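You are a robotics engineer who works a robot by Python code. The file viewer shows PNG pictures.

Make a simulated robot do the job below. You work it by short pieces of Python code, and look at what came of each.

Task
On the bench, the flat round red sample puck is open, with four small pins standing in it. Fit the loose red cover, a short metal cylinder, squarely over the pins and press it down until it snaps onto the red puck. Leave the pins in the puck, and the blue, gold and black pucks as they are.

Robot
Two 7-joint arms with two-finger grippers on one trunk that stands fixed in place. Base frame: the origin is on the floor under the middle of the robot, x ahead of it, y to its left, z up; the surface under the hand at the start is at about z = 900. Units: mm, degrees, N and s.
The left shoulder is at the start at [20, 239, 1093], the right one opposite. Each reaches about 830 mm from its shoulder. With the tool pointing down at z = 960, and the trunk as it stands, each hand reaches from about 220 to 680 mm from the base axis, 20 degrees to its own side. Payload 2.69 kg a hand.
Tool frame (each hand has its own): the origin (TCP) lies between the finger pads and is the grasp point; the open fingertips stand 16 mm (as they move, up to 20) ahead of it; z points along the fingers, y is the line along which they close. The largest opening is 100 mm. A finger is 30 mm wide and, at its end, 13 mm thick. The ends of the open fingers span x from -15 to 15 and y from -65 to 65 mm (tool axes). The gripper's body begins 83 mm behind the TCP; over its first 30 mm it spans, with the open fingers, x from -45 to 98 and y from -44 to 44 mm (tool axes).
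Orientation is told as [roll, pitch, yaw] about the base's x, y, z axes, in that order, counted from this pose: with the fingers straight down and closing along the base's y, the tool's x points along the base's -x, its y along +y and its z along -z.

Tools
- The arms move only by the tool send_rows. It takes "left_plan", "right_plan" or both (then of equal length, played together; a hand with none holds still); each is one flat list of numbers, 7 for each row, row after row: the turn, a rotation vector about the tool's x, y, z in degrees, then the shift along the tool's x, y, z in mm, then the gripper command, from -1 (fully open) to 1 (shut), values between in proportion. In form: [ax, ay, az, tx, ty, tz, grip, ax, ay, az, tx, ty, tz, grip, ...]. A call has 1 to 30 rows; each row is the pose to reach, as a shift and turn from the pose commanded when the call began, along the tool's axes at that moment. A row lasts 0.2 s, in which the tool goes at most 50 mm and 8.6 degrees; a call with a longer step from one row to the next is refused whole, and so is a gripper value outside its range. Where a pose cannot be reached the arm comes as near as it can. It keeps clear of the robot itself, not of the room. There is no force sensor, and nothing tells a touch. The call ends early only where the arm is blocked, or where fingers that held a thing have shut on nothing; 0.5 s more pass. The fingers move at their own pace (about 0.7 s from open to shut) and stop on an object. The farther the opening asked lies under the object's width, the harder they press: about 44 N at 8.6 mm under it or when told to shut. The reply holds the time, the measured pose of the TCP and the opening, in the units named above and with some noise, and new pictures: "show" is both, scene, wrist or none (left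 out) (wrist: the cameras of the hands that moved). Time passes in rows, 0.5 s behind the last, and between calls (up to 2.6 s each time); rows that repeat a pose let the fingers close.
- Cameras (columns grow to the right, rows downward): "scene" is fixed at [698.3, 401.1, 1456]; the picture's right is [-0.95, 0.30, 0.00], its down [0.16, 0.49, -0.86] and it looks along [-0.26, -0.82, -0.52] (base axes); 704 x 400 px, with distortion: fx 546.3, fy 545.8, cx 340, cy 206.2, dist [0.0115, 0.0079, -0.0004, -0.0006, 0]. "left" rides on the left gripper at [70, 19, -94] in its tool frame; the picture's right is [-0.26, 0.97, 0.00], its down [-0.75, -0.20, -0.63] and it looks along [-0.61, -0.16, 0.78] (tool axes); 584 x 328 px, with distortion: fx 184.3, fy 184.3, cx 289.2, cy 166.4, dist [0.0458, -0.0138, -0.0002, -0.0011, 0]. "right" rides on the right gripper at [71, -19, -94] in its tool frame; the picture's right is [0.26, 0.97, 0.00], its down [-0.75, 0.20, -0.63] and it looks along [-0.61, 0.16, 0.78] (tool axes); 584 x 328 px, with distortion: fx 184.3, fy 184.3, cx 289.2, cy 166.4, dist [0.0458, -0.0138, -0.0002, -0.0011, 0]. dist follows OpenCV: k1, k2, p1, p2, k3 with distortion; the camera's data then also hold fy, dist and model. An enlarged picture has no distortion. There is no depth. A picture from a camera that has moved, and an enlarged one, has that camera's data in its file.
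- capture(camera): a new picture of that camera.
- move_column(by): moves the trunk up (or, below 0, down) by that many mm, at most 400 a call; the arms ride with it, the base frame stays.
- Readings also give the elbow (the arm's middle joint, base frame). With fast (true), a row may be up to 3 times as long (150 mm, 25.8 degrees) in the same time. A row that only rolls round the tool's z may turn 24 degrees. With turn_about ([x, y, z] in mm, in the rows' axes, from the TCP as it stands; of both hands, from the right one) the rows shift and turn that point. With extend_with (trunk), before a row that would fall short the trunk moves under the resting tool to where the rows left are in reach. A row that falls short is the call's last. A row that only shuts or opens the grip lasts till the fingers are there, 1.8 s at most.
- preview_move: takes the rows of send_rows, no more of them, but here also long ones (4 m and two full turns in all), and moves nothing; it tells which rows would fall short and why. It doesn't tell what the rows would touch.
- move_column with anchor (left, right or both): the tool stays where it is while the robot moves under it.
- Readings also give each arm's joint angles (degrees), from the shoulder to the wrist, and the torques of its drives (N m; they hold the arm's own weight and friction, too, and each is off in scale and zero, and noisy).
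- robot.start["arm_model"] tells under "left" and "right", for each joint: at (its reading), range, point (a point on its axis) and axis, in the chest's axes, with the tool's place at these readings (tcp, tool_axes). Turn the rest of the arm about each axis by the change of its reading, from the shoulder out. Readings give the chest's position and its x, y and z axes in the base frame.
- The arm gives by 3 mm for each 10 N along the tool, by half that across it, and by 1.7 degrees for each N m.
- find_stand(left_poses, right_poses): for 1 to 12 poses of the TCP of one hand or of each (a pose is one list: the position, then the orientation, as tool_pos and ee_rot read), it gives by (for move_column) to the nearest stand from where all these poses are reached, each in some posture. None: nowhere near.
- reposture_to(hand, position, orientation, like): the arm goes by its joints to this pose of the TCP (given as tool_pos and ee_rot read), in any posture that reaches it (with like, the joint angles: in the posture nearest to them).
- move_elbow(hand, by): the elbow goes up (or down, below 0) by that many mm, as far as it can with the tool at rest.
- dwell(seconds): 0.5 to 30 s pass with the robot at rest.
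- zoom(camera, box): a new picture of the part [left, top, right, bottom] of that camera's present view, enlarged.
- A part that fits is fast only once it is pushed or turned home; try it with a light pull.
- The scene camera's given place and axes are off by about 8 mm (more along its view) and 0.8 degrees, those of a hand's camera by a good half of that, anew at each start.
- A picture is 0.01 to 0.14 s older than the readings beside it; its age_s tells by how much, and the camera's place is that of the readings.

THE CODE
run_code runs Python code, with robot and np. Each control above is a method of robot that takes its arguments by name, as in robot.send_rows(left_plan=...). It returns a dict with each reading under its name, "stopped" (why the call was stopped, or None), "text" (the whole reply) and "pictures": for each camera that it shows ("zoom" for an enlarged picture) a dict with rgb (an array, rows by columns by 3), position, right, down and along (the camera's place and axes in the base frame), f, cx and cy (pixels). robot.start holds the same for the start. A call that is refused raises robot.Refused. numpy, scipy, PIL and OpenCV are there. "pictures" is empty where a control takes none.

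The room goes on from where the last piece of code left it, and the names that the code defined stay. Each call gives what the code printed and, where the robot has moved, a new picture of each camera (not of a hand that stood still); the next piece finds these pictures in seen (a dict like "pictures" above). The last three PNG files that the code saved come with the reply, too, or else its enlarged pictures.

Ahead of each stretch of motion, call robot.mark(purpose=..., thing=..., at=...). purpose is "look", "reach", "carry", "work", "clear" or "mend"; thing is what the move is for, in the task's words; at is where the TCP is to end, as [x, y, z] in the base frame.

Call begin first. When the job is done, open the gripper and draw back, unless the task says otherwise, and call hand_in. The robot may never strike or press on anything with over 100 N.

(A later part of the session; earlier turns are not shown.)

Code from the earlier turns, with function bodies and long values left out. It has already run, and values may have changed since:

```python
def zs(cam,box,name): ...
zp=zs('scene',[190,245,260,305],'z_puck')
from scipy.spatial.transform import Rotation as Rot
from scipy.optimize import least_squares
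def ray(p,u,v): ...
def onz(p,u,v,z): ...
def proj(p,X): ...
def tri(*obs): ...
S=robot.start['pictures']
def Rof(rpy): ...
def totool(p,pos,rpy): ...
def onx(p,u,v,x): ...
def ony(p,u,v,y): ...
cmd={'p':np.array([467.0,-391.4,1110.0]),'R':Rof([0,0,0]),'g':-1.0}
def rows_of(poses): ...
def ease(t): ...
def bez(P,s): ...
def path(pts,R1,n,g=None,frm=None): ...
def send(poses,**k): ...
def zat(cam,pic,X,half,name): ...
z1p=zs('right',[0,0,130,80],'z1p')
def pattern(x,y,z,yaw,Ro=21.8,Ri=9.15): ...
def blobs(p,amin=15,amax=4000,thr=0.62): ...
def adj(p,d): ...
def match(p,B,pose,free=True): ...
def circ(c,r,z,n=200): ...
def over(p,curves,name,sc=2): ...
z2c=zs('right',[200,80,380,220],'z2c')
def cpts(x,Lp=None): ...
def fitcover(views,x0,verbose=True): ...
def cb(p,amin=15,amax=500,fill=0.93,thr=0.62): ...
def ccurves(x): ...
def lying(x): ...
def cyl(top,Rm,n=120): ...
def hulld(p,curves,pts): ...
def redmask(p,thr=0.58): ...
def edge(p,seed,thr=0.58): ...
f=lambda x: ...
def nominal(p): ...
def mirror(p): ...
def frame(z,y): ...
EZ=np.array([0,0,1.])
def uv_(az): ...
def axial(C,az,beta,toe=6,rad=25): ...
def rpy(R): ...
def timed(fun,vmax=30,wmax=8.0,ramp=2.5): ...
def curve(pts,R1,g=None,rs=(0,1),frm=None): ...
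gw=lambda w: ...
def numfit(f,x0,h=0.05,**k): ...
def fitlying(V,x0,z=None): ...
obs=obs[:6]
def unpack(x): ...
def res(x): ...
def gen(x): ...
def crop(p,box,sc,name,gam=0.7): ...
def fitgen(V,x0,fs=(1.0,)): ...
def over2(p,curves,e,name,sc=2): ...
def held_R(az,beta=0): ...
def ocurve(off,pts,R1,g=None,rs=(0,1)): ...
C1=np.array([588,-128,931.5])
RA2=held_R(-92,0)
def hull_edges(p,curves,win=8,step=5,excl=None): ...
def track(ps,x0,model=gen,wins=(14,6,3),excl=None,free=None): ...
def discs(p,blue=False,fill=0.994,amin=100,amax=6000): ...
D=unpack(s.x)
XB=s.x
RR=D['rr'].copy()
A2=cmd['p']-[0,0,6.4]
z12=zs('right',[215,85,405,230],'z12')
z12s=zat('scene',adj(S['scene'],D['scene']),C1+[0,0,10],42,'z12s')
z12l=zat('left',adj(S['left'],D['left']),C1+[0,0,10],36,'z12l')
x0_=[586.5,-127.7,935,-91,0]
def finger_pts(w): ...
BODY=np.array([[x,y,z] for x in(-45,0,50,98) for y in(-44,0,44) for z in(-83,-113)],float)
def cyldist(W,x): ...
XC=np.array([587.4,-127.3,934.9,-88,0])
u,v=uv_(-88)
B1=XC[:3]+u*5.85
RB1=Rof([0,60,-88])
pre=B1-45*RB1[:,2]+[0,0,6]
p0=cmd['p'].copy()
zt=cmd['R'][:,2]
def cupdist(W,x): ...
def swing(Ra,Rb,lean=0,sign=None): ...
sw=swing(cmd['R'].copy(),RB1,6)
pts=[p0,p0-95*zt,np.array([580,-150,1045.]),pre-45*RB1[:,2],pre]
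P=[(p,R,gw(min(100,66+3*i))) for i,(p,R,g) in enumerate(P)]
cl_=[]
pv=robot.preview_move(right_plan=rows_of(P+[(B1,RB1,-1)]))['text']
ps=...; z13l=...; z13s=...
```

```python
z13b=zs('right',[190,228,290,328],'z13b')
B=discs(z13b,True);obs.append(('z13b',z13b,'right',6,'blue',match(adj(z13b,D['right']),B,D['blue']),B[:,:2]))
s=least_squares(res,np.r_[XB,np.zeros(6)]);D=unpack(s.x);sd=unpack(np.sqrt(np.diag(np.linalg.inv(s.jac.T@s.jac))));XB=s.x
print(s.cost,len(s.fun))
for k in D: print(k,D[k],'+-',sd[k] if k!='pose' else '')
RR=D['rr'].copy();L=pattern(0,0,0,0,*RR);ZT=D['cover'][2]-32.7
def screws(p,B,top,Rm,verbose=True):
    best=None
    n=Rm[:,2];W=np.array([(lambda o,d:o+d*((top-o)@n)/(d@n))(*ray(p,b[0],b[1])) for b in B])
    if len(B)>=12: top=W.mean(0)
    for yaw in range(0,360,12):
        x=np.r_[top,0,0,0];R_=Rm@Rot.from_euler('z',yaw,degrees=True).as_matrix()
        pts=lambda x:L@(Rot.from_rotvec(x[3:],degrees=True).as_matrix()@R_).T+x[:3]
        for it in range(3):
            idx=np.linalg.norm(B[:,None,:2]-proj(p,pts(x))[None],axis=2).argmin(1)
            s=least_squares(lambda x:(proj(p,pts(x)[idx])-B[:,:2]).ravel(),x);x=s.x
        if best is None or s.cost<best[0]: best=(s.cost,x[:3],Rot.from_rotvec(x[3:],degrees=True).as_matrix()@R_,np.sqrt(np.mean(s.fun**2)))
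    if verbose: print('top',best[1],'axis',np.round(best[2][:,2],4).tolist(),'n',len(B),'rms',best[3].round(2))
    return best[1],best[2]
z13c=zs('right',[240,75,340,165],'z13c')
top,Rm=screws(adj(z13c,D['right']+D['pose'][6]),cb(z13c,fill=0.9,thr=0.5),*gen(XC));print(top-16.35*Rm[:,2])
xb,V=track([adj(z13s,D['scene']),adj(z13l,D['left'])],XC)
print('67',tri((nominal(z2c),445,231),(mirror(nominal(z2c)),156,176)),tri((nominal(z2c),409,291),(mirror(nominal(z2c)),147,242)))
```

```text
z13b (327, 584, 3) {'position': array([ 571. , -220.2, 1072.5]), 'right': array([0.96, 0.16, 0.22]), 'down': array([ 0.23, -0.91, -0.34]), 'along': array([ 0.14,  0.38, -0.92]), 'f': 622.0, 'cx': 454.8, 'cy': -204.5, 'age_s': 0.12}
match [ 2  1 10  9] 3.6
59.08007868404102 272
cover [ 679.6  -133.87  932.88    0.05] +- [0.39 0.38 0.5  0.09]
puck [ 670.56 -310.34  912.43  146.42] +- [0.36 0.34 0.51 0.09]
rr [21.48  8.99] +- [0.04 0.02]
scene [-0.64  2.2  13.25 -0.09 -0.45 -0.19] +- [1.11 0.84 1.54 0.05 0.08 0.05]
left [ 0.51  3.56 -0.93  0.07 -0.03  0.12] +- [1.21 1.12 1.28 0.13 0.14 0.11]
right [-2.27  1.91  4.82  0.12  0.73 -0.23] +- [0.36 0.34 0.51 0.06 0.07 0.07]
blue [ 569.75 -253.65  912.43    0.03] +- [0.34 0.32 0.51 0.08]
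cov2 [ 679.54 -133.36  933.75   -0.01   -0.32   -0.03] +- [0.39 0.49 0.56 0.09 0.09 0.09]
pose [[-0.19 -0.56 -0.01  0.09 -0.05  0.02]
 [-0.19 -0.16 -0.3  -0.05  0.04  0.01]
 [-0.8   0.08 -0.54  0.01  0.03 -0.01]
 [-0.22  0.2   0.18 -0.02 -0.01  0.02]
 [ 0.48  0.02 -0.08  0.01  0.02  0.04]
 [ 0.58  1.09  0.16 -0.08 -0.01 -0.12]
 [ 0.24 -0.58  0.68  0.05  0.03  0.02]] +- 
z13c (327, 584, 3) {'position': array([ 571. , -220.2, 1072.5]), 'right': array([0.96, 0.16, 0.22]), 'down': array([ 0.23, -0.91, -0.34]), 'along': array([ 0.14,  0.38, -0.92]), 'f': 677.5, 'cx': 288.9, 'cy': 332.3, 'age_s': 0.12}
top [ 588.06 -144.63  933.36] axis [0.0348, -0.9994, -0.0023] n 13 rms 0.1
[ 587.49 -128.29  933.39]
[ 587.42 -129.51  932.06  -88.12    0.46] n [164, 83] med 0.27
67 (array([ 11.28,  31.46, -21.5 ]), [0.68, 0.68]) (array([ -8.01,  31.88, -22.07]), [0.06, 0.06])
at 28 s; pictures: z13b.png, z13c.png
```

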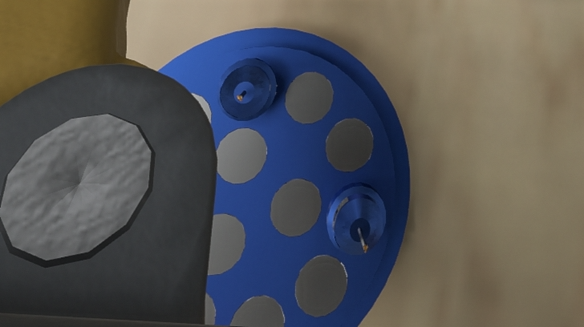

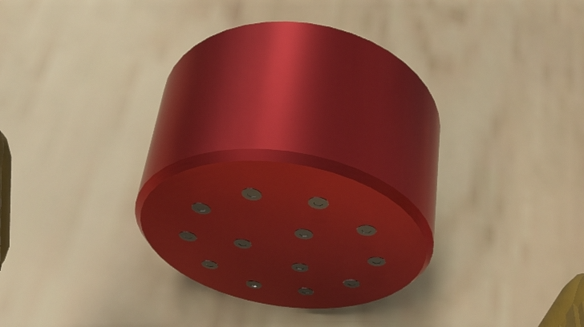

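```python
TOP1,RM1=top.copy(),Rm.copy()
u,v=uv_(-88);B1=np.array([588.3,-144.5,933.3])-11*u
robot.mark(purpose='mend',thing='red cover',at=[float(a) for a in B1])
r9=send(path([B1],RB1,5)+[(B1,RB1,gw(74)),(B1,RB1,gw(64)),(B1,RB1,gw(64))],show='both')
def inhand(name,guess):
    z=zs('right',[222,80,362,215],name)
    return z,screws(nominal(z),cb(z,fill=0.9,thr=0.52),*guess)
z14,(tT,RT)=inhand('z14',(RB1.T@(TOP1-B1),RB1.T@RM1))
print('expected',RB1.T@(TOP1-B1),RB1.T@RM1[:,2])
z14s=zs('scene',[262,286,346,370],'z14s')
xb,V=track([adj(z14s,D['scene'])],[587.5,-128.3,933.4,-88,0],free=[0,1,3,4]);xb,V=track([adj(z13s,D['scene'])],[587.5,-128.3,933.4,-88,0],free=[0,1,3,4])
```

```text
stopped None t 30.6 cmd [ 587.92 -133.51  933.3 ] meas [587.8, -133.5, 933.1] [0.1, 60.1, -87.8] w 67.2
 q [105.3, 30.2, 46.3, 61.7, 7.7, -63.4, 76.1] tau [17.78, -1.4, 6.68, -3.2, 1.01, -0.23, -0.18] chest [19.1, -0.6, 1091.5]
z14 (327, 584, 3) {'position': array([ 569.7, -181.9, 1041.9]), 'right': array([0.96, 0.16, 0.22]), 'down': array([ 0.23, -0.91, -0.34]), 'along': array([ 0.15,  0.38, -0.91]), 'f': 450.0, 'cx': 284.9, 'cy': 208.8, 'age_s': 0.102}
top [-4.77 -0.13 -8.92] axis [-0.4994, -0.0057, -0.8664] n 13 rms 0.12
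expected [-5.51 -0.24 -9.66] [-0.5  -0.   -0.86]
z14s (397, 704, 3) {'position': array([ 698.3,  401.1, 1456. ]), 'right': array([-0.95,  0.3 ,  0.  ]), 'down': array([ 0.16,  0.49, -0.86]), 'along': array([-0.26, -0.82, -0.52]), 'f': 2581.6, 'cx': 521.9, 'cy': -377.6, 'age_s': 0.107}
[ 587.22 -128.    933.4   -87.77    0.81] n [113] med 0.24
[ 587.69 -128.13  933.4   -87.81    0.81] n [164] med 0.35
at 31 s; pictures: scene, right, z14.png, z14s.png
```

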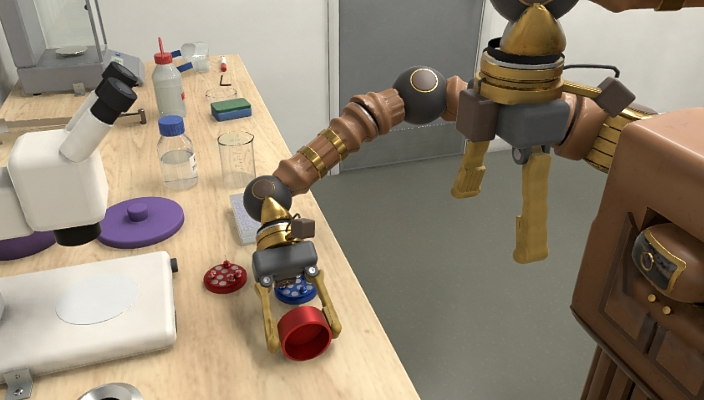

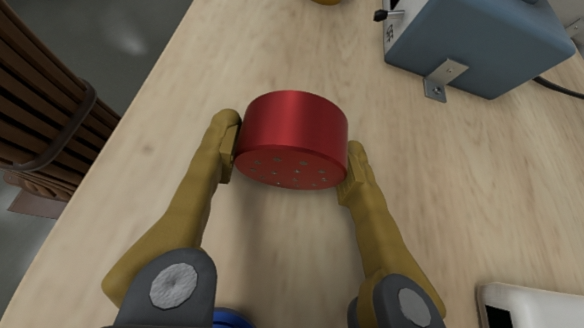

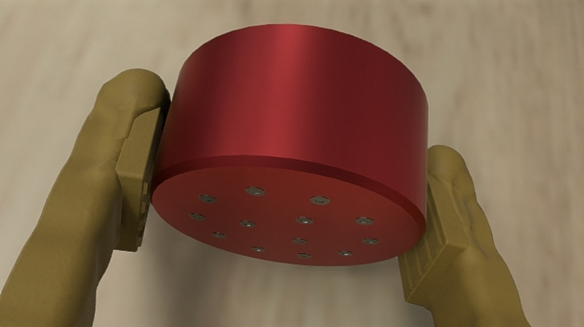

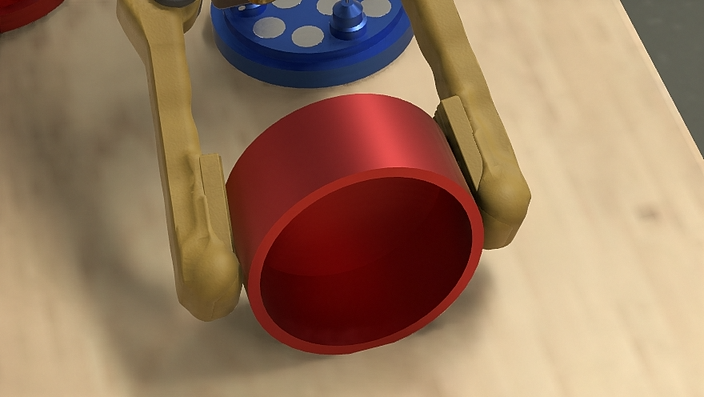

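```python
robot.mark(purpose='mend',thing='red cover',at=[float(a) for a in B1+[0,0,14]])
r10=send(path([B1+[0,0,14]],RB1,4),show='wrist')
z15,(tT,RT)=inhand('z15',(tT,RT))
```

```text
stopped None t 32.0 cmd [ 587.92 -133.51  947.3 ] meas [586.7, -133.9, 947.5] [0.0, 60.1, -87.8] w 67.2
 q [107.1, 30.4, 46.0, 62.4, 7.7, -63.8, 77.3] tau [18.5, -1.14, 7.08, -3.54, 1.1, -0.27, -0.17] chest [19.2, -0.6, 1091.5]
z15 (327, 584, 3) {'position': array([ 569.7, -181.1, 1055.5]), 'right': array([0.96, 0.16, 0.22]), 'down': array([ 0.23, -0.91, -0.34]), 'along': array([ 0.15,  0.38, -0.91]), 'f': 450.0, 'cx': 284.9, 'cy': 208.8, 'age_s': 0.119}
top [-4.84 -0.1  -8.85] axis [-0.4994, -0.005, -0.8664] n 13 rms 0.08
at 32 s; pictures: scene, right, z15.png
```

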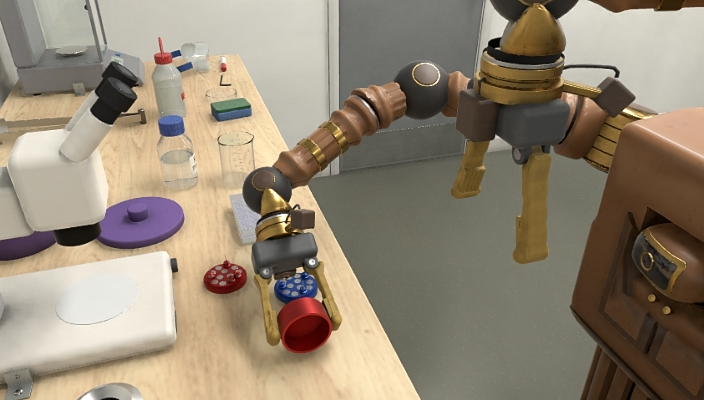

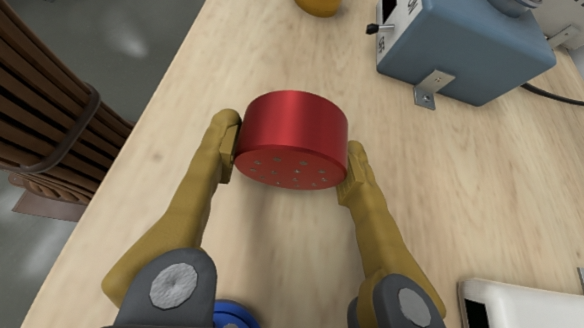

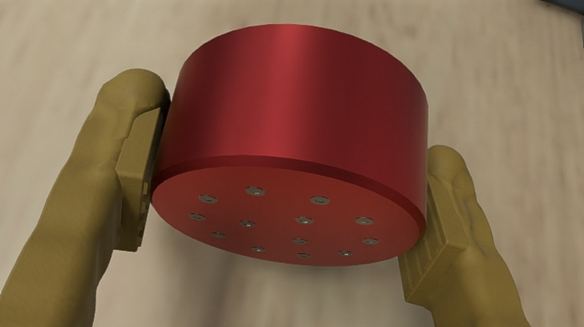

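```python
CT=tT-16.35*RT[:,2]
def level_R(R,ax):
    a=R@ax;rv=np.cross(a,EZ);return Rot.from_rotvec(rv/np.linalg.norm(rv)*np.arcsin(np.linalg.norm(rv))).as_matrix()@R
RF=level_R(Rof([0,-30,0]),RT[:,2]);print(rpy(RF))
sw=swing(cmd['R'].copy(),RF,4)
c0=cmd['p']+cmd['R']@CT
pts=[c0,c0+[0,0,15],np.array([615,-135,960.]),np.array([665,-170,960.]),np.array([669,-232,962.])]
def fun(s):
    R=sw(np.interp(s,[0,0.7,0.8,0.9,1],[0,0.88,0.97,1,1]));return (bez(pts,s)-R@CT,R,cmd['g'])
P=timed(fun,vmax=18,wmax=8.3)
for p,R,g in P:
    W=finger_pts(67)@R.T+p;Bd=BODY@R.T+p;Cc=np.vstack(cyl(p+R@tT,R@RT))
    print(p,W[:,2].min().round(),Bd[:,2].min().round(),Cc[:,2].min().round(),p-205*R[:,2])
pv=robot.preview_move(right_plan=rows_of(P+[(np.array([670,-310,965]),RF,0),(np.array([672,-310,920]),RF,0)]))['text'];print(len(P),pv)
if pv.startswith('every row'):
    robot.mark(purpose='carry',thing='red cover',at=[670.5,-310.3,931])
    r11=send(P,show='wrist')
    z16,(tT,RT)=inhand('z16',(tT,RT))
    z16p=zs('right',[130,20,250,120],'z16p')
    z16s=zs('scene',[185,245,275,325],'z16s')
```

```text
[ -0.33 -29.96   0.16]
swing 66.0 roll -106.0
[ 587.96 -133.51  947.93] 924.0 950.0 914.0 [ 592.26 -309.82 1052.44]
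[ 588.28 -133.57  949.73] 923.0 952.0 915.0 [ 586.8  -306.3  1060.14]
[ 589.31 -133.84  952.33] 919.0 956.0 917.0 [ 578.55 -300.23 1071.6 ]
[ 591.09 -134.39  954.75] 917.0 960.0 918.0 [ 570.48 -293.23 1082.7 ]
[ 593.59 -135.27  956.88] 915.0 966.0 919.0 [ 563.15 -285.64 1092.84]
[ 596.8  -136.53  958.73] 914.0 972.0 920.0 [ 556.69 -277.55 1102.02]
[ 600.68 -138.23  960.34] 914.0 979.0 920.0 [ 551.21 -269.01 1110.25]
[ 605.21 -140.43  961.72] 915.0 987.0 921.0 [ 546.78 -260.13 1117.56]
[ 610.31 -143.19  962.9 ] 917.0 995.0 923.0 [ 543.49 -251.01 1123.94]
[ 615.91 -146.55  963.89] 920.0 1005.0 924.0 [ 541.38 -241.76 1129.44]
[ 621.91 -150.59  964.71] 921.0 998.0 926.0 [ 540.46 -232.51 1134.06]
[ 628.2  -155.33  965.39] 923.0 991.0 928.0 [ 540.7  -223.41 1137.83]
[ 634.62 -160.83  965.94] 925.0 987.0 931.0 [ 542.05 -214.6  1140.76]
[ 641.02 -167.12  966.38] 929.0 985.0 934.0 [ 544.38 -206.23 1142.89]
[ 647.48 -174.57  966.72] 934.0 985.0 938.0 [ 547.83 -198.81 1144.22]
[ 655.43 -186.23  967.05] 940.0 987.0 942.0 [ 553.81 -195.51 1144.85]
[ 662.73 -201.62  967.41] 943.0 990.0 944.0 [ 560.49 -203.06 1145.08]
[ 667.38 -217.85  967.84] 943.0 991.0 945.0 [ 565.   -216.97 1145.44]
[ 668.94 -228.41  968.15] 944.0 991.0 946.0 [ 566.57 -227.52 1145.76]
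[ 669.23 -231.95  968.27] 944.0 991.0 946.0 [ 566.86 -231.07 1145.87]
20 every row is in reach
stopped None t 36.6 cmd [ 669.23 -231.95  968.27] meas [668.5, -232.0, 967.1] [-0.5, -29.7, 0.1] w 67.2
 q [129.4, 13.8, 22.0, 73.9, -46.6, -34.4, 30.8] tau [17.27, -1.16, 4.03, -6.21, -0.04, 0.44, -0.2] chest [19.2, -0.6, 1091.7]
z16 (327, 584, 3) {'position': array([ 560.5, -251.1, 1016. ]), 'right': array([-0.22,  0.97, -0.13]), 'down': array([0.34, 0.2 , 0.92]), 'along': array([ 0.91,  0.16, -0.37]), 'f': 450.0, 'cx': 284.9, 'cy': 208.8, 'age_s': 0.118}
top [ 37.04 -21.48 -47.75] axis [-0.6306, -0.2724, -0.7267] n 9 rms 15.53
z16p (327, 584, 3) {'position': array([ 560.5, -251.1, 1016. ]), 'right': array([-0.22,  0.97, -0.13]), 'down': array([0.34, 0.2 , 0.92]), 'along': array([ 0.91,  0.16, -0.37]), 'f': 617.3, 'cx': 614.6, 'cy': 478.3, 'age_s': 0.118}
z16s (397, 704, 3) {'position': array([ 698.3,  401.1, 1456. ]), 'right': array([-0.95,  0.3 ,  0.  ]), 'down': array([ 0.16,  0.49, -0.86]), 'along': array([-0.26, -0.82, -0.52]), 'f': 2708.0, 'cx': 896.5, 'cy': -192.3, 'age_s': 0.122}
at 37 s; pictures: scene, right, z16.png, z16p.png, z16s.png
```

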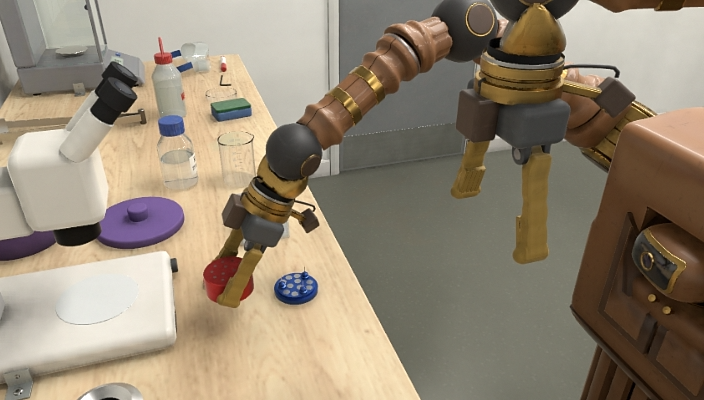

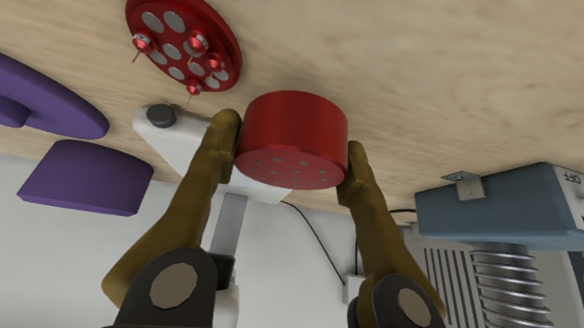

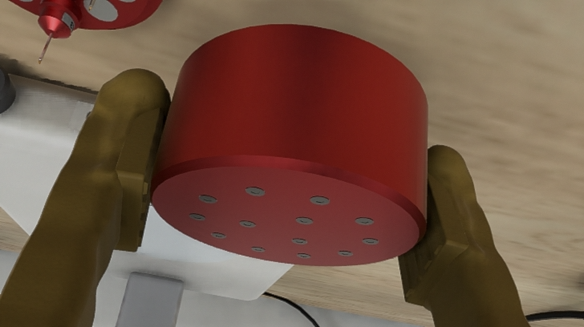

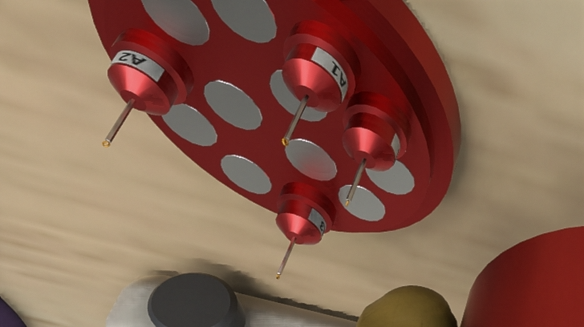

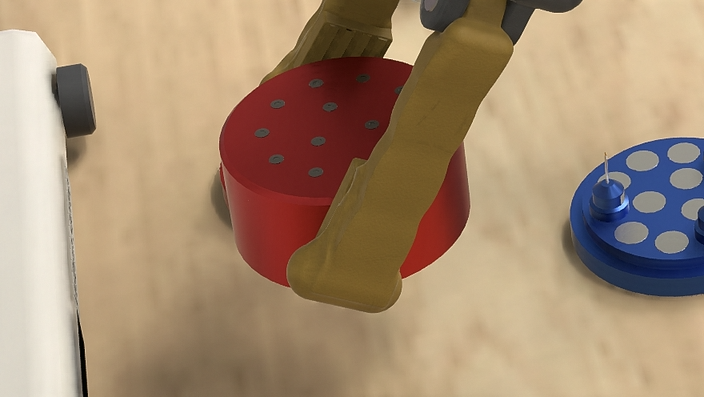

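```python
tT,RT=screws(nominal(z15),cb(z15,fill=0.9,thr=0.52),RB1.T@(TOP1-B1),RB1.T@RM1)
def near(p,W,tol,amin,amax,fill,thrs=(0.5,0.55,0.6,0.65,0.7,0.75)):
    uv=proj(p,W);acc={}
    for thr in thrs:
        for b in blobs(p,amin,amax,thr).reshape(-1,4):
            d=np.linalg.norm(uv-b[:2],axis=1)
            if b[3]>fill and d.min()<tol: acc.setdefault(int(d.argmin()),[]).append(b[:2])
    idx=np.array(sorted(acc),int);return idx,np.array([np.median(acc[i],axis=0) for i in idx]).reshape(-1,2)
def refit(p,top,Rm,tol=10,tag=''):
    idx,uv=near(p,L@Rm.T+top,tol,15,600,0.9)
    pts=lambda x:L[idx]@(Rot.from_rotvec(x[3:],degrees=True).as_matrix()@Rm).T+x[:3]
    s=least_squares(lambda x:(proj(p,pts(x))-uv).ravel(),np.r_[top,0,0,0],loss='soft_l1',f_scale=0.3)
    R_=Rot.from_rotvec(s.x[3:],degrees=True).as_matrix()@Rm
    print(tag,'top',s.x[:3],'axis',np.round(R_[:,2],4).tolist(),'n',len(idx),'rms',np.sqrt(np.mean(s.fun**2)).round(2));return s.x[:3],R_
tT,RT=refit(nominal(z16),tT,RT)
z16p=zs('right',[115,0,250,112],'z16p')
B=discs(z16p);obs.append(('z16p',z16p,'right',7,'puck',match(adj(z16p,D['right']),B,D['puck']),B[:,:2]))
s=least_squares(res,np.r_[XB,np.zeros(6)]);D=unpack(s.x);XB=s.x
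print(s.cost,len(s.fun),D['puck'],D['right'],D['rr'],D['pose'][7])
RR=D['rr'].copy();L=pattern(0,0,0,0,*RR)
tT,RT=refit(nominal(z16),tT,RT)
tw,Rw=refit(adj(z16,D['right']+D['pose'][7]),cmd['p']+cmd['R']@tT,cmd['R']@RT,14,'wrist')
ts,Rs=refit(adj(z16s,D['scene']),tw,Rw,10,'scene')
qs=adj(zp,D['scene']);q1=adj(z1p,D['right']+D['pose'][1])
print('tips',tri((qs,248,141),(q1,278,306)),tri((qs,384,167),(q1,261,199)),tri((qs,424,138),(q1,132,118)))
```

```text
top [-4.84 -0.1  -8.85] axis [-0.4994, -0.005, -0.8664] n 13 rms 0.08
 top [-4.84 -0.11 -8.9 ] axis [-0.4996, -0.0051, -0.8663] n 13 rms 0.03
z16p (327, 584, 3) {'position': array([ 560.5, -251.1, 1016. ]), 'right': array([-0.22,  0.97, -0.13]), 'down': array([0.34, 0.2 , 0.92]), 'along': array([ 0.91,  0.16, -0.37]), 'f': 553.1, 'cx': 601.5, 'cy': 485.2, 'age_s': 0.118}
match [ 1  2 11  5] 0.74
61.6057323867683 286 [ 670.54 -310.39  912.35  146.42] [-2.18  1.91  4.93  0.12  0.71 -0.23] [21.48  8.98] [ 0.36  0.15  0.3  -0.    0.01 -0.01]
 top [-4.88 -0.02 -8.81] axis [-0.4996, -0.0051, -0.8662] n 13 rms 0.04
wrist top [ 668.84 -232.37  979.06] axis [0.0035, 0.0007, 1.0] n 13 rms 0.04
scene top [ 668.82 -233.    978.46] axis [0.0041, 0.0016, 1.0] n 9 rms 0.05
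tips (array([ 691.91, -309.18,  934.18]), [0.07, 0.07]) (array([ 662.93, -290.15,  934.01]), [0.11, 0.11]) (array([ 652.63, -298.29,  934.12]), [0.1, 0.1])
at 37 s; pictures: z16p.png
```

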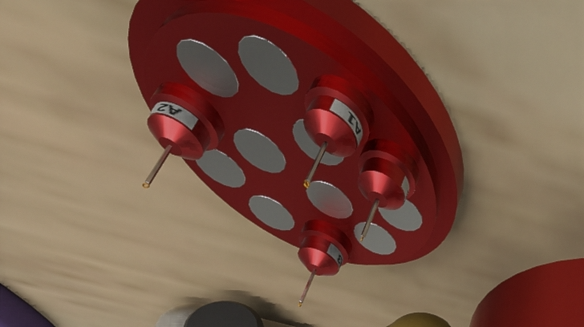

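```python
PK=D['puck'].copy()
RF2=Rot.from_rotvec([0.001,-0.0036,0]).as_matrix()@RF
Hh=cmd['p']+np.r_[PK[:2]-tw[:2],-1.0]
robot.mark(purpose='carry',thing='red cover',at=[float(Hh[0]),float(Hh[1]),931])
r12=send(path([Hh],RF2,7),show='wrist')
def look(tag):
    global tT,RT
    zc_=zs('right',[222,80,362,215],'zc'+tag);tT,RT=refit(nominal(zc_),tT,RT,tag='in hand')
    zp_=zs('right',[225,15,360,130],'zp'+tag)
    u,v=proj(adj(S['scene'],D['scene']),cmd['p']-[0,0,12])[0]
    zs_=zs('scene',[int(u-42),int(v-42),int(u+42),int(v+42)],'zs'+tag)
    return zc_,zp_,zs_
zc_,zp_,zs_=look('a')
B=discs(zp_);pa=adj(zp_,D['right']);idx=match(pa,B,PK)
W=pattern(*PK,*RR)[idx]
def shifted(p,d): q=dict(p);q['position']=p['position']+d;return q
s=least_squares(lambda d:np.r_[(proj(shifted(pa,d),W)-B[:,:2]).ravel()/0.2,d/0.6],np.zeros(3));dcam=s.x;print('cam shift',dcam,s.fun)
tw,Rw=refit(shifted(adj(zc_,D['right']),dcam),cmd['p']+cmd['R']@tT,cmd['R']@RT,14,'wrist')
ts,Rs=refit(adj(zs_,D['scene']),tw,Rw,10,'scene');print('puck',PK)
```

```text
stopped None t 38.4 cmd [ 670.93 -309.97  967.27] meas [669.7, -310.1, 967.1] [-0.4, -30.1, 0.1] w 67.2
 q [129.2, 22.9, 21.2, 72.6, -46.6, -34.7, 21.1] tau [17.84, -2.08, 4.53, -6.07, 0.01, 0.5, -0.21] chest [19.2, -0.6, 1091.7]
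zca (327, 584, 3) {'position': array([ 560.1, -327.2, 1014.3]), 'right': array([-0.22,  0.97, -0.14]), 'down': array([0.33, 0.21, 0.92]), 'along': array([ 0.92,  0.16, -0.37]), 'f': 450.0, 'cx': 284.9, 'cy': 208.8, 'age_s': 0.117}
in hand top [-4.85 -0.04 -8.84] axis [-0.5001, -0.0049, -0.866] n 13 rms 0.06
zpa (327, 584, 3) {'position': array([ 560.1, -327.2, 1014.3]), 'right': array([-0.22,  0.97, -0.14]), 'down': array([0.33, 0.21, 0.92]), 'along': array([ 0.92,  0.16, -0.37]), 'f': 540.0, 'cx': 282.1, 'cy': 432.9, 'age_s': 0.117}
zsa (397, 704, 3) {'position': array([ 698.3,  401.1, 1456. ]), 'right': array([-0.95,  0.3 ,  0.  ]), 'down': array([ 0.16,  0.49, -0.86]), 'along': array([-0.26, -0.82, -0.52]), 'f': 2581.6, 'cx': 913.6, 'cy': -18.3, 'age_s': 0.122}
match [ 1  2 10] 1.22
cam shift [ 0.69 -0.76  0.28] [-0.79  1.01 -1.06  0.46  1.92 -1.59  1.16 -1.26  0.47]
wrist top [ 669.   -309.32  978.29] axis [-0.0018, 0.0019, 1.0] n 13 rms 0.06
scene top [ 669.31 -310.43  977.14] axis [-0.0014, 0.001, 1.0] n 9 rms 0.04
puck [ 670.54 -310.39  912.35  146.42]
at 38 s; pictures: scene, right, zca.png, zpa.png, zsa.png
```

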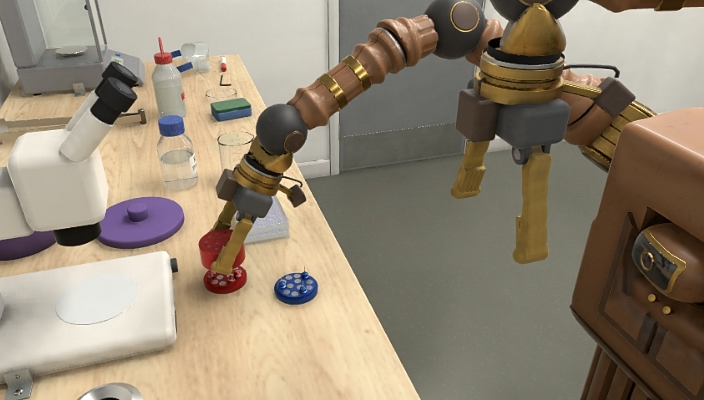

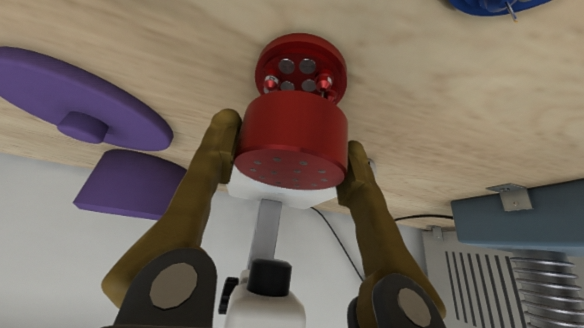

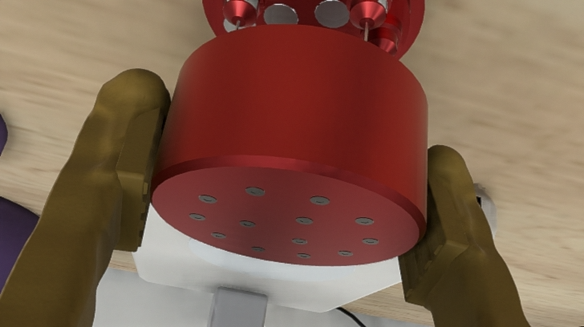

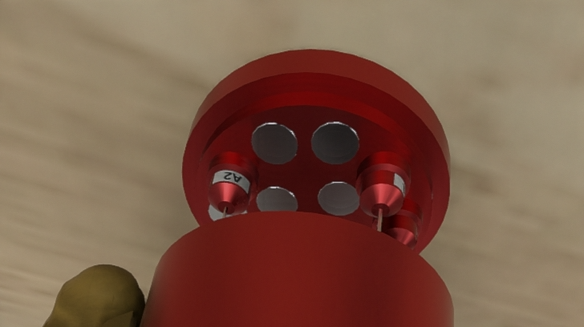

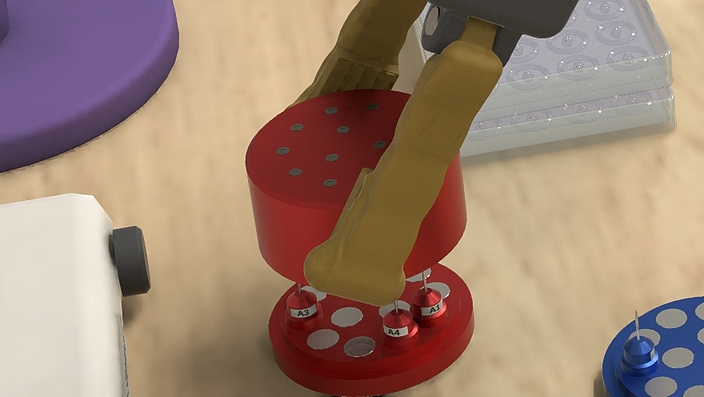

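```python
H2=cmd['p']+[1.3,-1.1,-28.5]
robot.mark(purpose='carry',thing='red cover',at=[float(H2[0]),float(H2[1]),931])
r13=send(path([cmd['p']+[1.3,-1.1,-6],H2],RF2,7),show='wrist')
zc_,zp_,zs_=look('b')
def puckc(k): return [circ(k,33.4,PK[2]-4.6,160),circ(k,33.4,PK[2]-11.8,160)]
def puck_fit(p,x0,free,excl=None,wins=(8,4,3)):
    x=np.array(x0,float)   # x,y,R,zflange,zbottom
    cur=lambda x:[circ(x,x[2],x[3],160),circ(x,x[2],x[4],160)]
    for w in wins:
        e=hull_edges(p,cur(x),w,3,excl)
        def full(y): z=x.copy();z[free]=y;return z
        s=numfit(lambda y:hulld(p,cur(full(y)),e),x[free],f_scale=0.7);x=full(s.x)
    print('puck',x,len(e),np.median(np.abs(s.fun)).round(2));return x,e,cur(x)
tw,Rw=refit(adj(zc_,D['right']),cmd['p']+cmd['R']@tT,cmd['R']@RT,14,'wrist')
ts,Rs=refit(adj(zs_,D['scene']),tw,Rw,10,'scene');print('puck',PK)
xh,_,_=puck_fit(shifted(pa,dcam),[*PK[:2],33.4,907.8,900.5],[0,1,2])
xp,e,cu=puck_fit(adj(zp_,D['right']),xh,[0,1])
print('offset by wrist',tw[:2]-32.7*Rw[:2,2]-(xp[:2]-(xh[:2]-PK[:2])))
over2(adj(zp_,D['right']),cu+cyl(tw,Rw,60),e,'o0')
```

```text
stopped None t 40.1 cmd [ 672.23 -311.07  938.77] meas [671.8, -312.3, 939.0] [-0.4, -30.1, 0.1] w 67.2
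 q [126.5, 22.3, 19.9, 72.7, -46.8, -31.2, 21.8] tau [17.09, -2.68, 4.32, -5.89, 0.01, 0.64, -0.18] chest [19.2, -0.6, 1091.7]
zcb (327, 584, 3) {'position': array([ 563.2, -328.6,  986.3]), 'right': array([-0.22,  0.97, -0.14]), 'down': array([0.33, 0.21, 0.92]), 'along': array([ 0.92,  0.16, -0.37]), 'f': 450.0, 'cx': 284.9, 'cy': 208.8, 'age_s': 0.1}
in hand top [-4.86 -0.03 -8.82] axis [-0.5004, -0.0054, -0.8658] n 13 rms 0.05
zpb (327, 584, 3) {'position': array([ 563.2, -328.6,  986.3]), 'right': array([-0.22,  0.97, -0.14]), 'down': array([0.33, 0.21, 0.92]), 'along': array([ 0.92,  0.16, -0.37]), 'f': 540.0, 'cx': 282.1, 'cy': 432.9, 'age_s': 0.1}
zsb (397, 704, 3) {'position': array([ 698.3,  401.1, 1456. ]), 'right': array([-0.95,  0.3 ,  0.  ]), 'down': array([ 0.16,  0.49, -0.86]), 'along': array([-0.26, -0.82, -0.52]), 'f': 2581.6, 'cx': 908.9, 'cy': -89.1, 'age_s': 0.105}
wrist top [ 671.45 -310.13  949.98] axis [-0.001, 0.0001, 1.0] n 13 rms 0.05
scene top [ 670.72 -312.91  948.76] axis [-0.0022, 0.0017, 1.0] n 9 rms 0.06
puck [ 670.54 -310.39  912.35  146.42]
puck [ 671.57 -310.12   33.69  907.8   900.5 ] 185 0.01
puck [ 672.31 -309.32   33.69  907.8   900.5 ] 160 0.01
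offset by wrist [ 0.19 -0.55]
at 40 s; pictures: scene, right, zpb.png, zsb.png, o0.png
```

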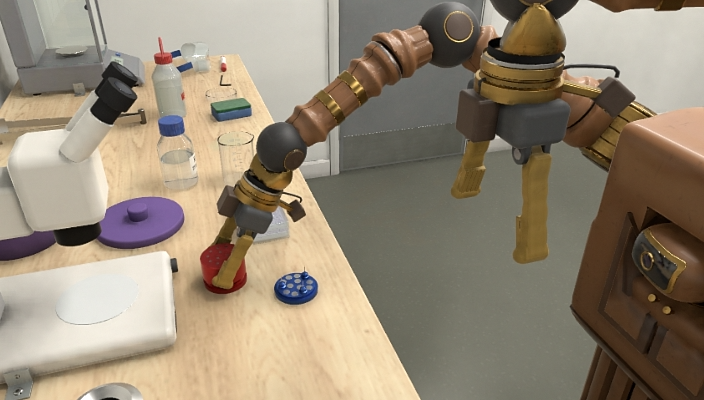

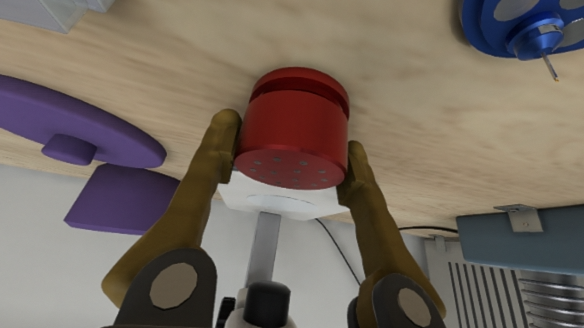

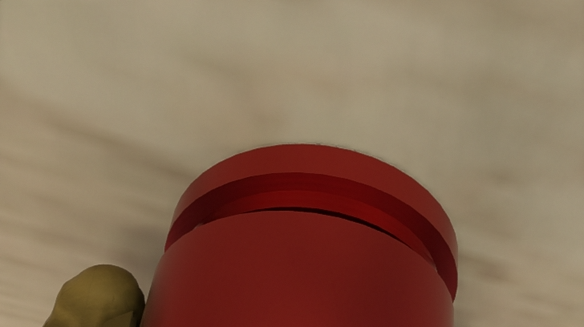

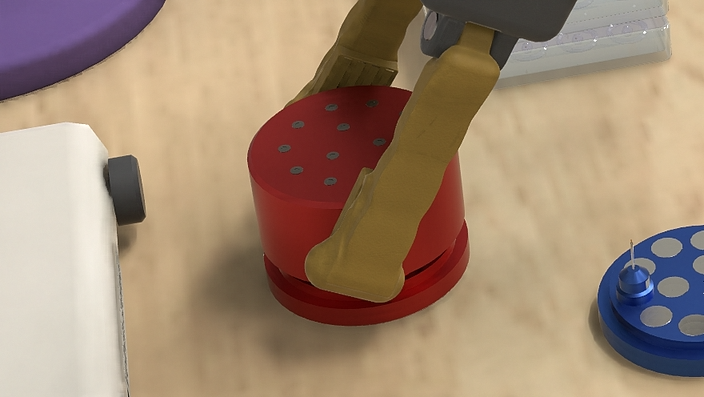

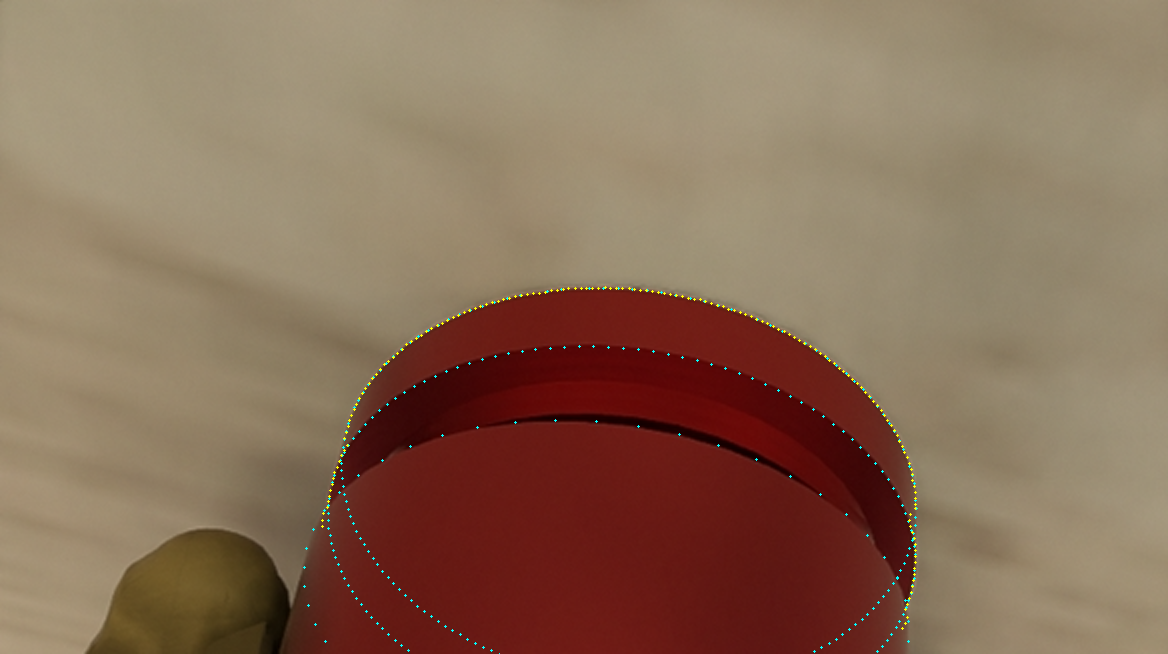

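```python
H3=cmd['p']+[-0.2,0.6,-8.0]
robot.mark(purpose='carry',thing='red cover',at=[float(a) for a in H3])
r14=send(path([cmd['p']+[-0.2,0.6,-1.5],H3],RF2,5),show='wrist')
def measure(tag):
    zc_,zp_,zs_=look(tag)
    tw,Rw=refit(adj(zc_,D['right']),*(lambda q,n:(q['position']+np.c_[q['right'],q['down'],q['along']]@np.c_[n['right'],n['down'],n['along']].T@(tT-n['position']),np.c_[q['right'],q['down'],q['along']]@np.c_[n['right'],n['down'],n['along']].T@RT))(adj(zc_,D['right']),nominal(zc_)),6,'wrist')
    ts,Rs=refit(adj(zs_,D['scene']),tw,Rw,10,'scene')
    xp,e,cu=puck_fit(adj(zp_,D['right']),xh,[0,1])
    print('offset by wrist',tw[:2]-32.7*Rw[:2,2]-(xp[:2]-(xh[:2]-PK[:2])))
    o=adj(zs_,D['scene'])['position'];print('scene top at puck y',o+(ts-o)*(PK[1]-o[1])/(ts-o)[1])
    return zc_,zp_,zs_,ts,Rs
zc_,zp_,zs_,ts,Rs=measure('c')
```

```text
stopped None t 41.4 cmd [ 672.03 -310.47  930.77] meas [671.5, -310.2, 933.3] [-0.4, -30.3, 0.0] w 67.2
 q [126.0, 22.1, 19.6, 72.8, -46.9, -30.3, 22.0] tau [13.31, -1.12, 3.44, -3.97, 0.25, -0.16, -0.2] chest [18.8, -0.3, 1091.8]
zcc (327, 584, 3) {'position': array([ 562.8, -328.7,  980.3]), 'right': array([-0.22,  0.97, -0.14]), 'down': array([0.33, 0.21, 0.92]), 'along': array([ 0.92,  0.16, -0.36]), 'f': 450.0, 'cx': 284.9, 'cy': 208.8, 'age_s': 0.1}
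in hand top [-4.89 -0.03 -8.75] axis [-0.5051, -0.005, -0.863] n 13 rms 0.09
zpc (327, 584, 3) {'position': array([ 562.8, -328.7,  980.3]), 'right': array([-0.22,  0.97, -0.14]), 'down': array([0.33, 0.21, 0.92]), 'along': array([ 0.92,  0.16, -0.36]), 'f': 540.0, 'cx': 282.1, 'cy': 432.9, 'age_s': 0.1}
zsc (397, 704, 3) {'position': array([ 698.3,  401.1, 1456. ]), 'right': array([-0.95,  0.3 ,  0.  ]), 'down': array([ 0.16,  0.49, -0.86]), 'along': array([-0.26, -0.82, -0.52]), 'f': 2581.6, 'cx': 904.1, 'cy': -108.1, 'age_s': 0.104}
wrist top [ 671.26 -310.19  944.41] axis [-0.0001, 0.0009, 1.0] n 13 rms 0.09
scene top [ 670.97 -310.66  944.83] axis [0.0019, -0.0002, 1.0] n 9 rms 0.03
puck [ 671.56 -309.93   33.69  907.8   900.5 ] 157 0.25
offset by wrist [ 0.73 -0.02]
scene top at puck y [ 670.98 -310.39  945.02]
at 41 s; pictures: scene, right, zcc.png, zpc.png, zsc.png
```

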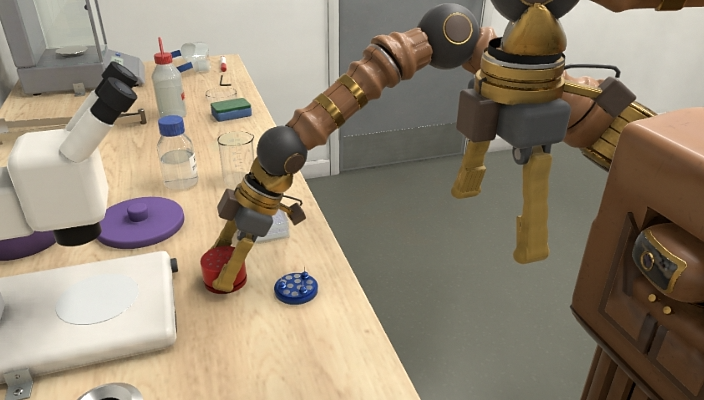

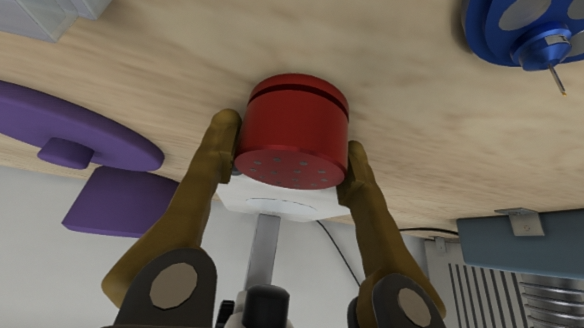

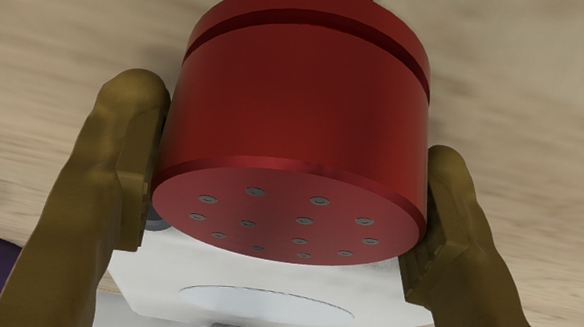

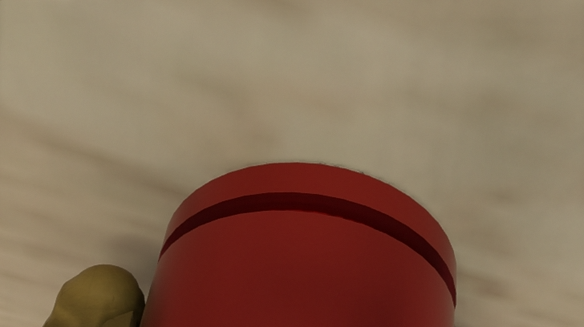

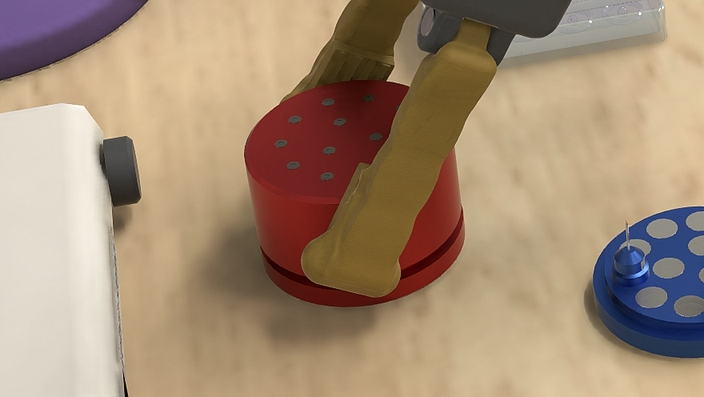

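```python
H4=cmd['p']+[-0.2,0,-6.0]
robot.mark(purpose='work',thing='red cover',at=[671.3,-310.4,929])
r15=send(path([H4],RF2,5),show='wrist')
zc_,zp_,zs_,ts,Rs=measure('d')
```

```text
stopped None t 42.5 cmd [ 671.83 -310.47  924.77] meas [673.0, -310.1, 932.4] [0.0, -30.4, -0.1] w 67.2
 q [125.6, 22.3, 19.7, 72.5, -46.7, -29.9, 21.9] tau [9.63, -2.71, 2.6, -1.1, 0.33, -0.64, -0.21] chest [18.2, -1.2, 1092.2]
zcd (327, 584, 3) {'position': array([ 563.9, -329.7,  978.3]), 'right': array([-0.22,  0.97, -0.13]), 'down': array([0.33, 0.2 , 0.92]), 'along': array([ 0.92,  0.16, -0.36]), 'f': 450.0, 'cx': 284.9, 'cy': 208.8, 'age_s': 0.1}
in hand top [-5.09 -0.2  -8.77] axis [-0.5574, -0.0191, -0.83] n 13 rms 0.08
zpd (327, 584, 3) {'position': array([ 563.9, -329.7,  978.3]), 'right': array([-0.22,  0.97, -0.13]), 'down': array([0.33, 0.2 , 0.92]), 'along': array([ 0.92,  0.16, -0.36]), 'f': 540.0, 'cx': 282.1, 'cy': 432.9, 'age_s': 0.1}
zsd (397, 704, 3) {'position': array([ 698.3,  401.1, 1456. ]), 'right': array([-0.95,  0.3 ,  0.  ]), 'down': array([ 0.16,  0.49, -0.86]), 'along': array([-0.26, -0.82, -0.52]), 'f': 2581.6, 'cx': 904.1, 'cy': -122.3, 'age_s': 0.104}
wrist top [ 672.61 -311.11  942.93] axis [0.0592, -0.0203, 0.998] n 13 rms 0.08
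scene top [ 672.14 -311.53  942.67] axis [0.0601, -0.0191, 0.998] n 9 rms 0.06
puck [ 671.66 -310.18   33.69  907.8   900.5 ] 158 0.01
offset by wrist [0.04 0.  ]
scene top at puck y [ 672.18 -310.39  943.49]
at 43 s; pictures: scene, zcd.png, zpd.png, zsd.png
```

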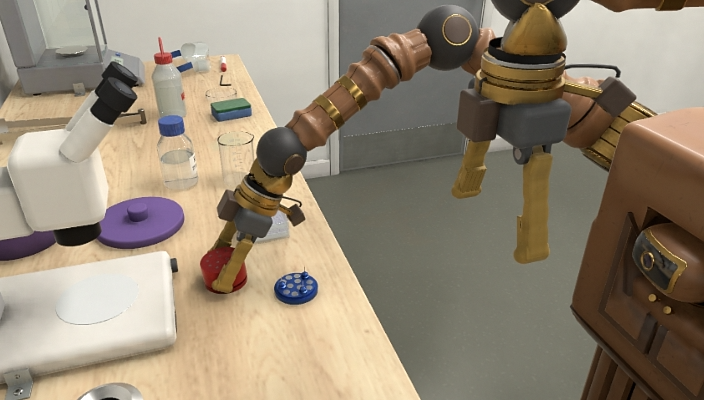

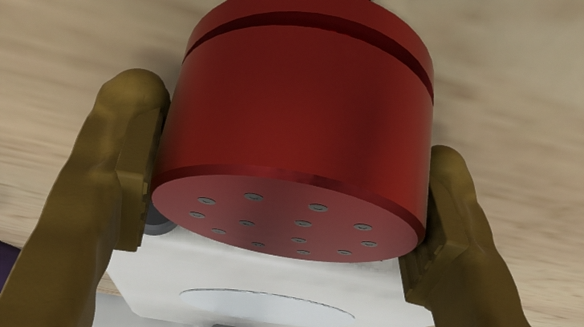

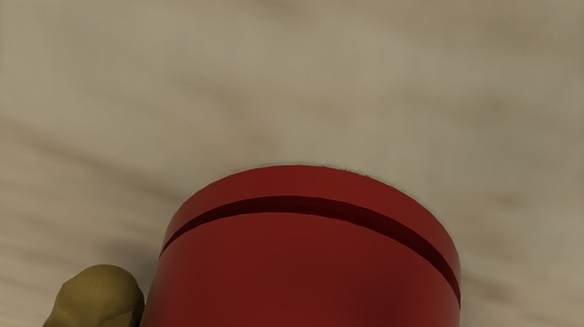

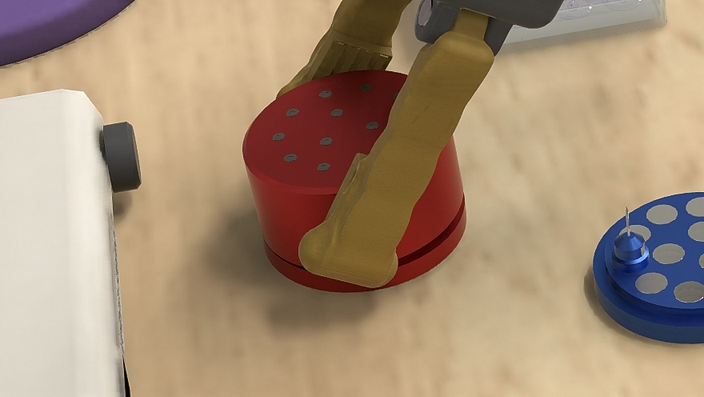

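```python
H5=cmd['p']+[-2.5,0.8,0]
robot.mark(purpose='work',thing='red cover',at=[671,-310.4,929])
r16=send(path([H5],RF2,4),show='wrist')
zc_,zp_,zs_,ts,Rs=measure('e')
```

```text
stopped None t 43.5 cmd [ 669.33 -309.67  924.77] meas [670.1, -309.9, 931.1] [-0.2, -30.5, 0.0] w 67.2
 q [126.0, 22.1, 19.2, 73.4, -46.9, -29.4, 22.4] tau [10.2, -3.02, 2.76, -0.62, 0.5, -0.78, -0.17] chest [18.4, -1.3, 1092.2]
zce (327, 584, 3) {'position': array([ 561.6, -329.1,  978.2]), 'right': array([-0.22,  0.97, -0.13]), 'down': array([0.33, 0.2 , 0.92]), 'along': array([ 0.92,  0.16, -0.36]), 'f': 450.0, 'cx': 284.9, 'cy': 208.8, 'age_s': 0.1}
in hand top [-5.68 -0.28 -9.36] axis [-0.5486, -0.041, -0.8351] n 13 rms 0.09
zpe (327, 584, 3) {'position': array([ 561.6, -329.1,  978.2]), 'right': array([-0.22,  0.97, -0.13]), 'down': array([0.33, 0.2 , 0.92]), 'along': array([ 0.92,  0.16, -0.36]), 'f': 540.0, 'cx': 282.1, 'cy': 432.9, 'age_s': 0.1}
zse (397, 704, 3) {'position': array([ 698.3,  401.1, 1456. ]), 'right': array([-0.95,  0.3 ,  0.  ]), 'down': array([ 0.16,  0.49, -0.86]), 'along': array([-0.26, -0.82, -0.52]), 'f': 2581.6, 'cx': 894.7, 'cy': -122.3, 'age_s': 0.104}
wrist top [ 670.51 -310.64  943.6 ] axis [0.0488, -0.0386, 0.9981] n 13 rms 0.09
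scene top [ 670.59 -311.8   942.2 ] axis [0.0488, -0.0382, 0.9981] n 9 rms 0.05
puck [ 670.5  -308.98   33.69  907.8   900.5 ] 154 0.27
offset by wrist [-0.56 -0.13]
scene top at puck y [ 670.64 -310.39  943.21]
at 44 s; pictures: scene, zce.png, zpe.png, zse.png
```

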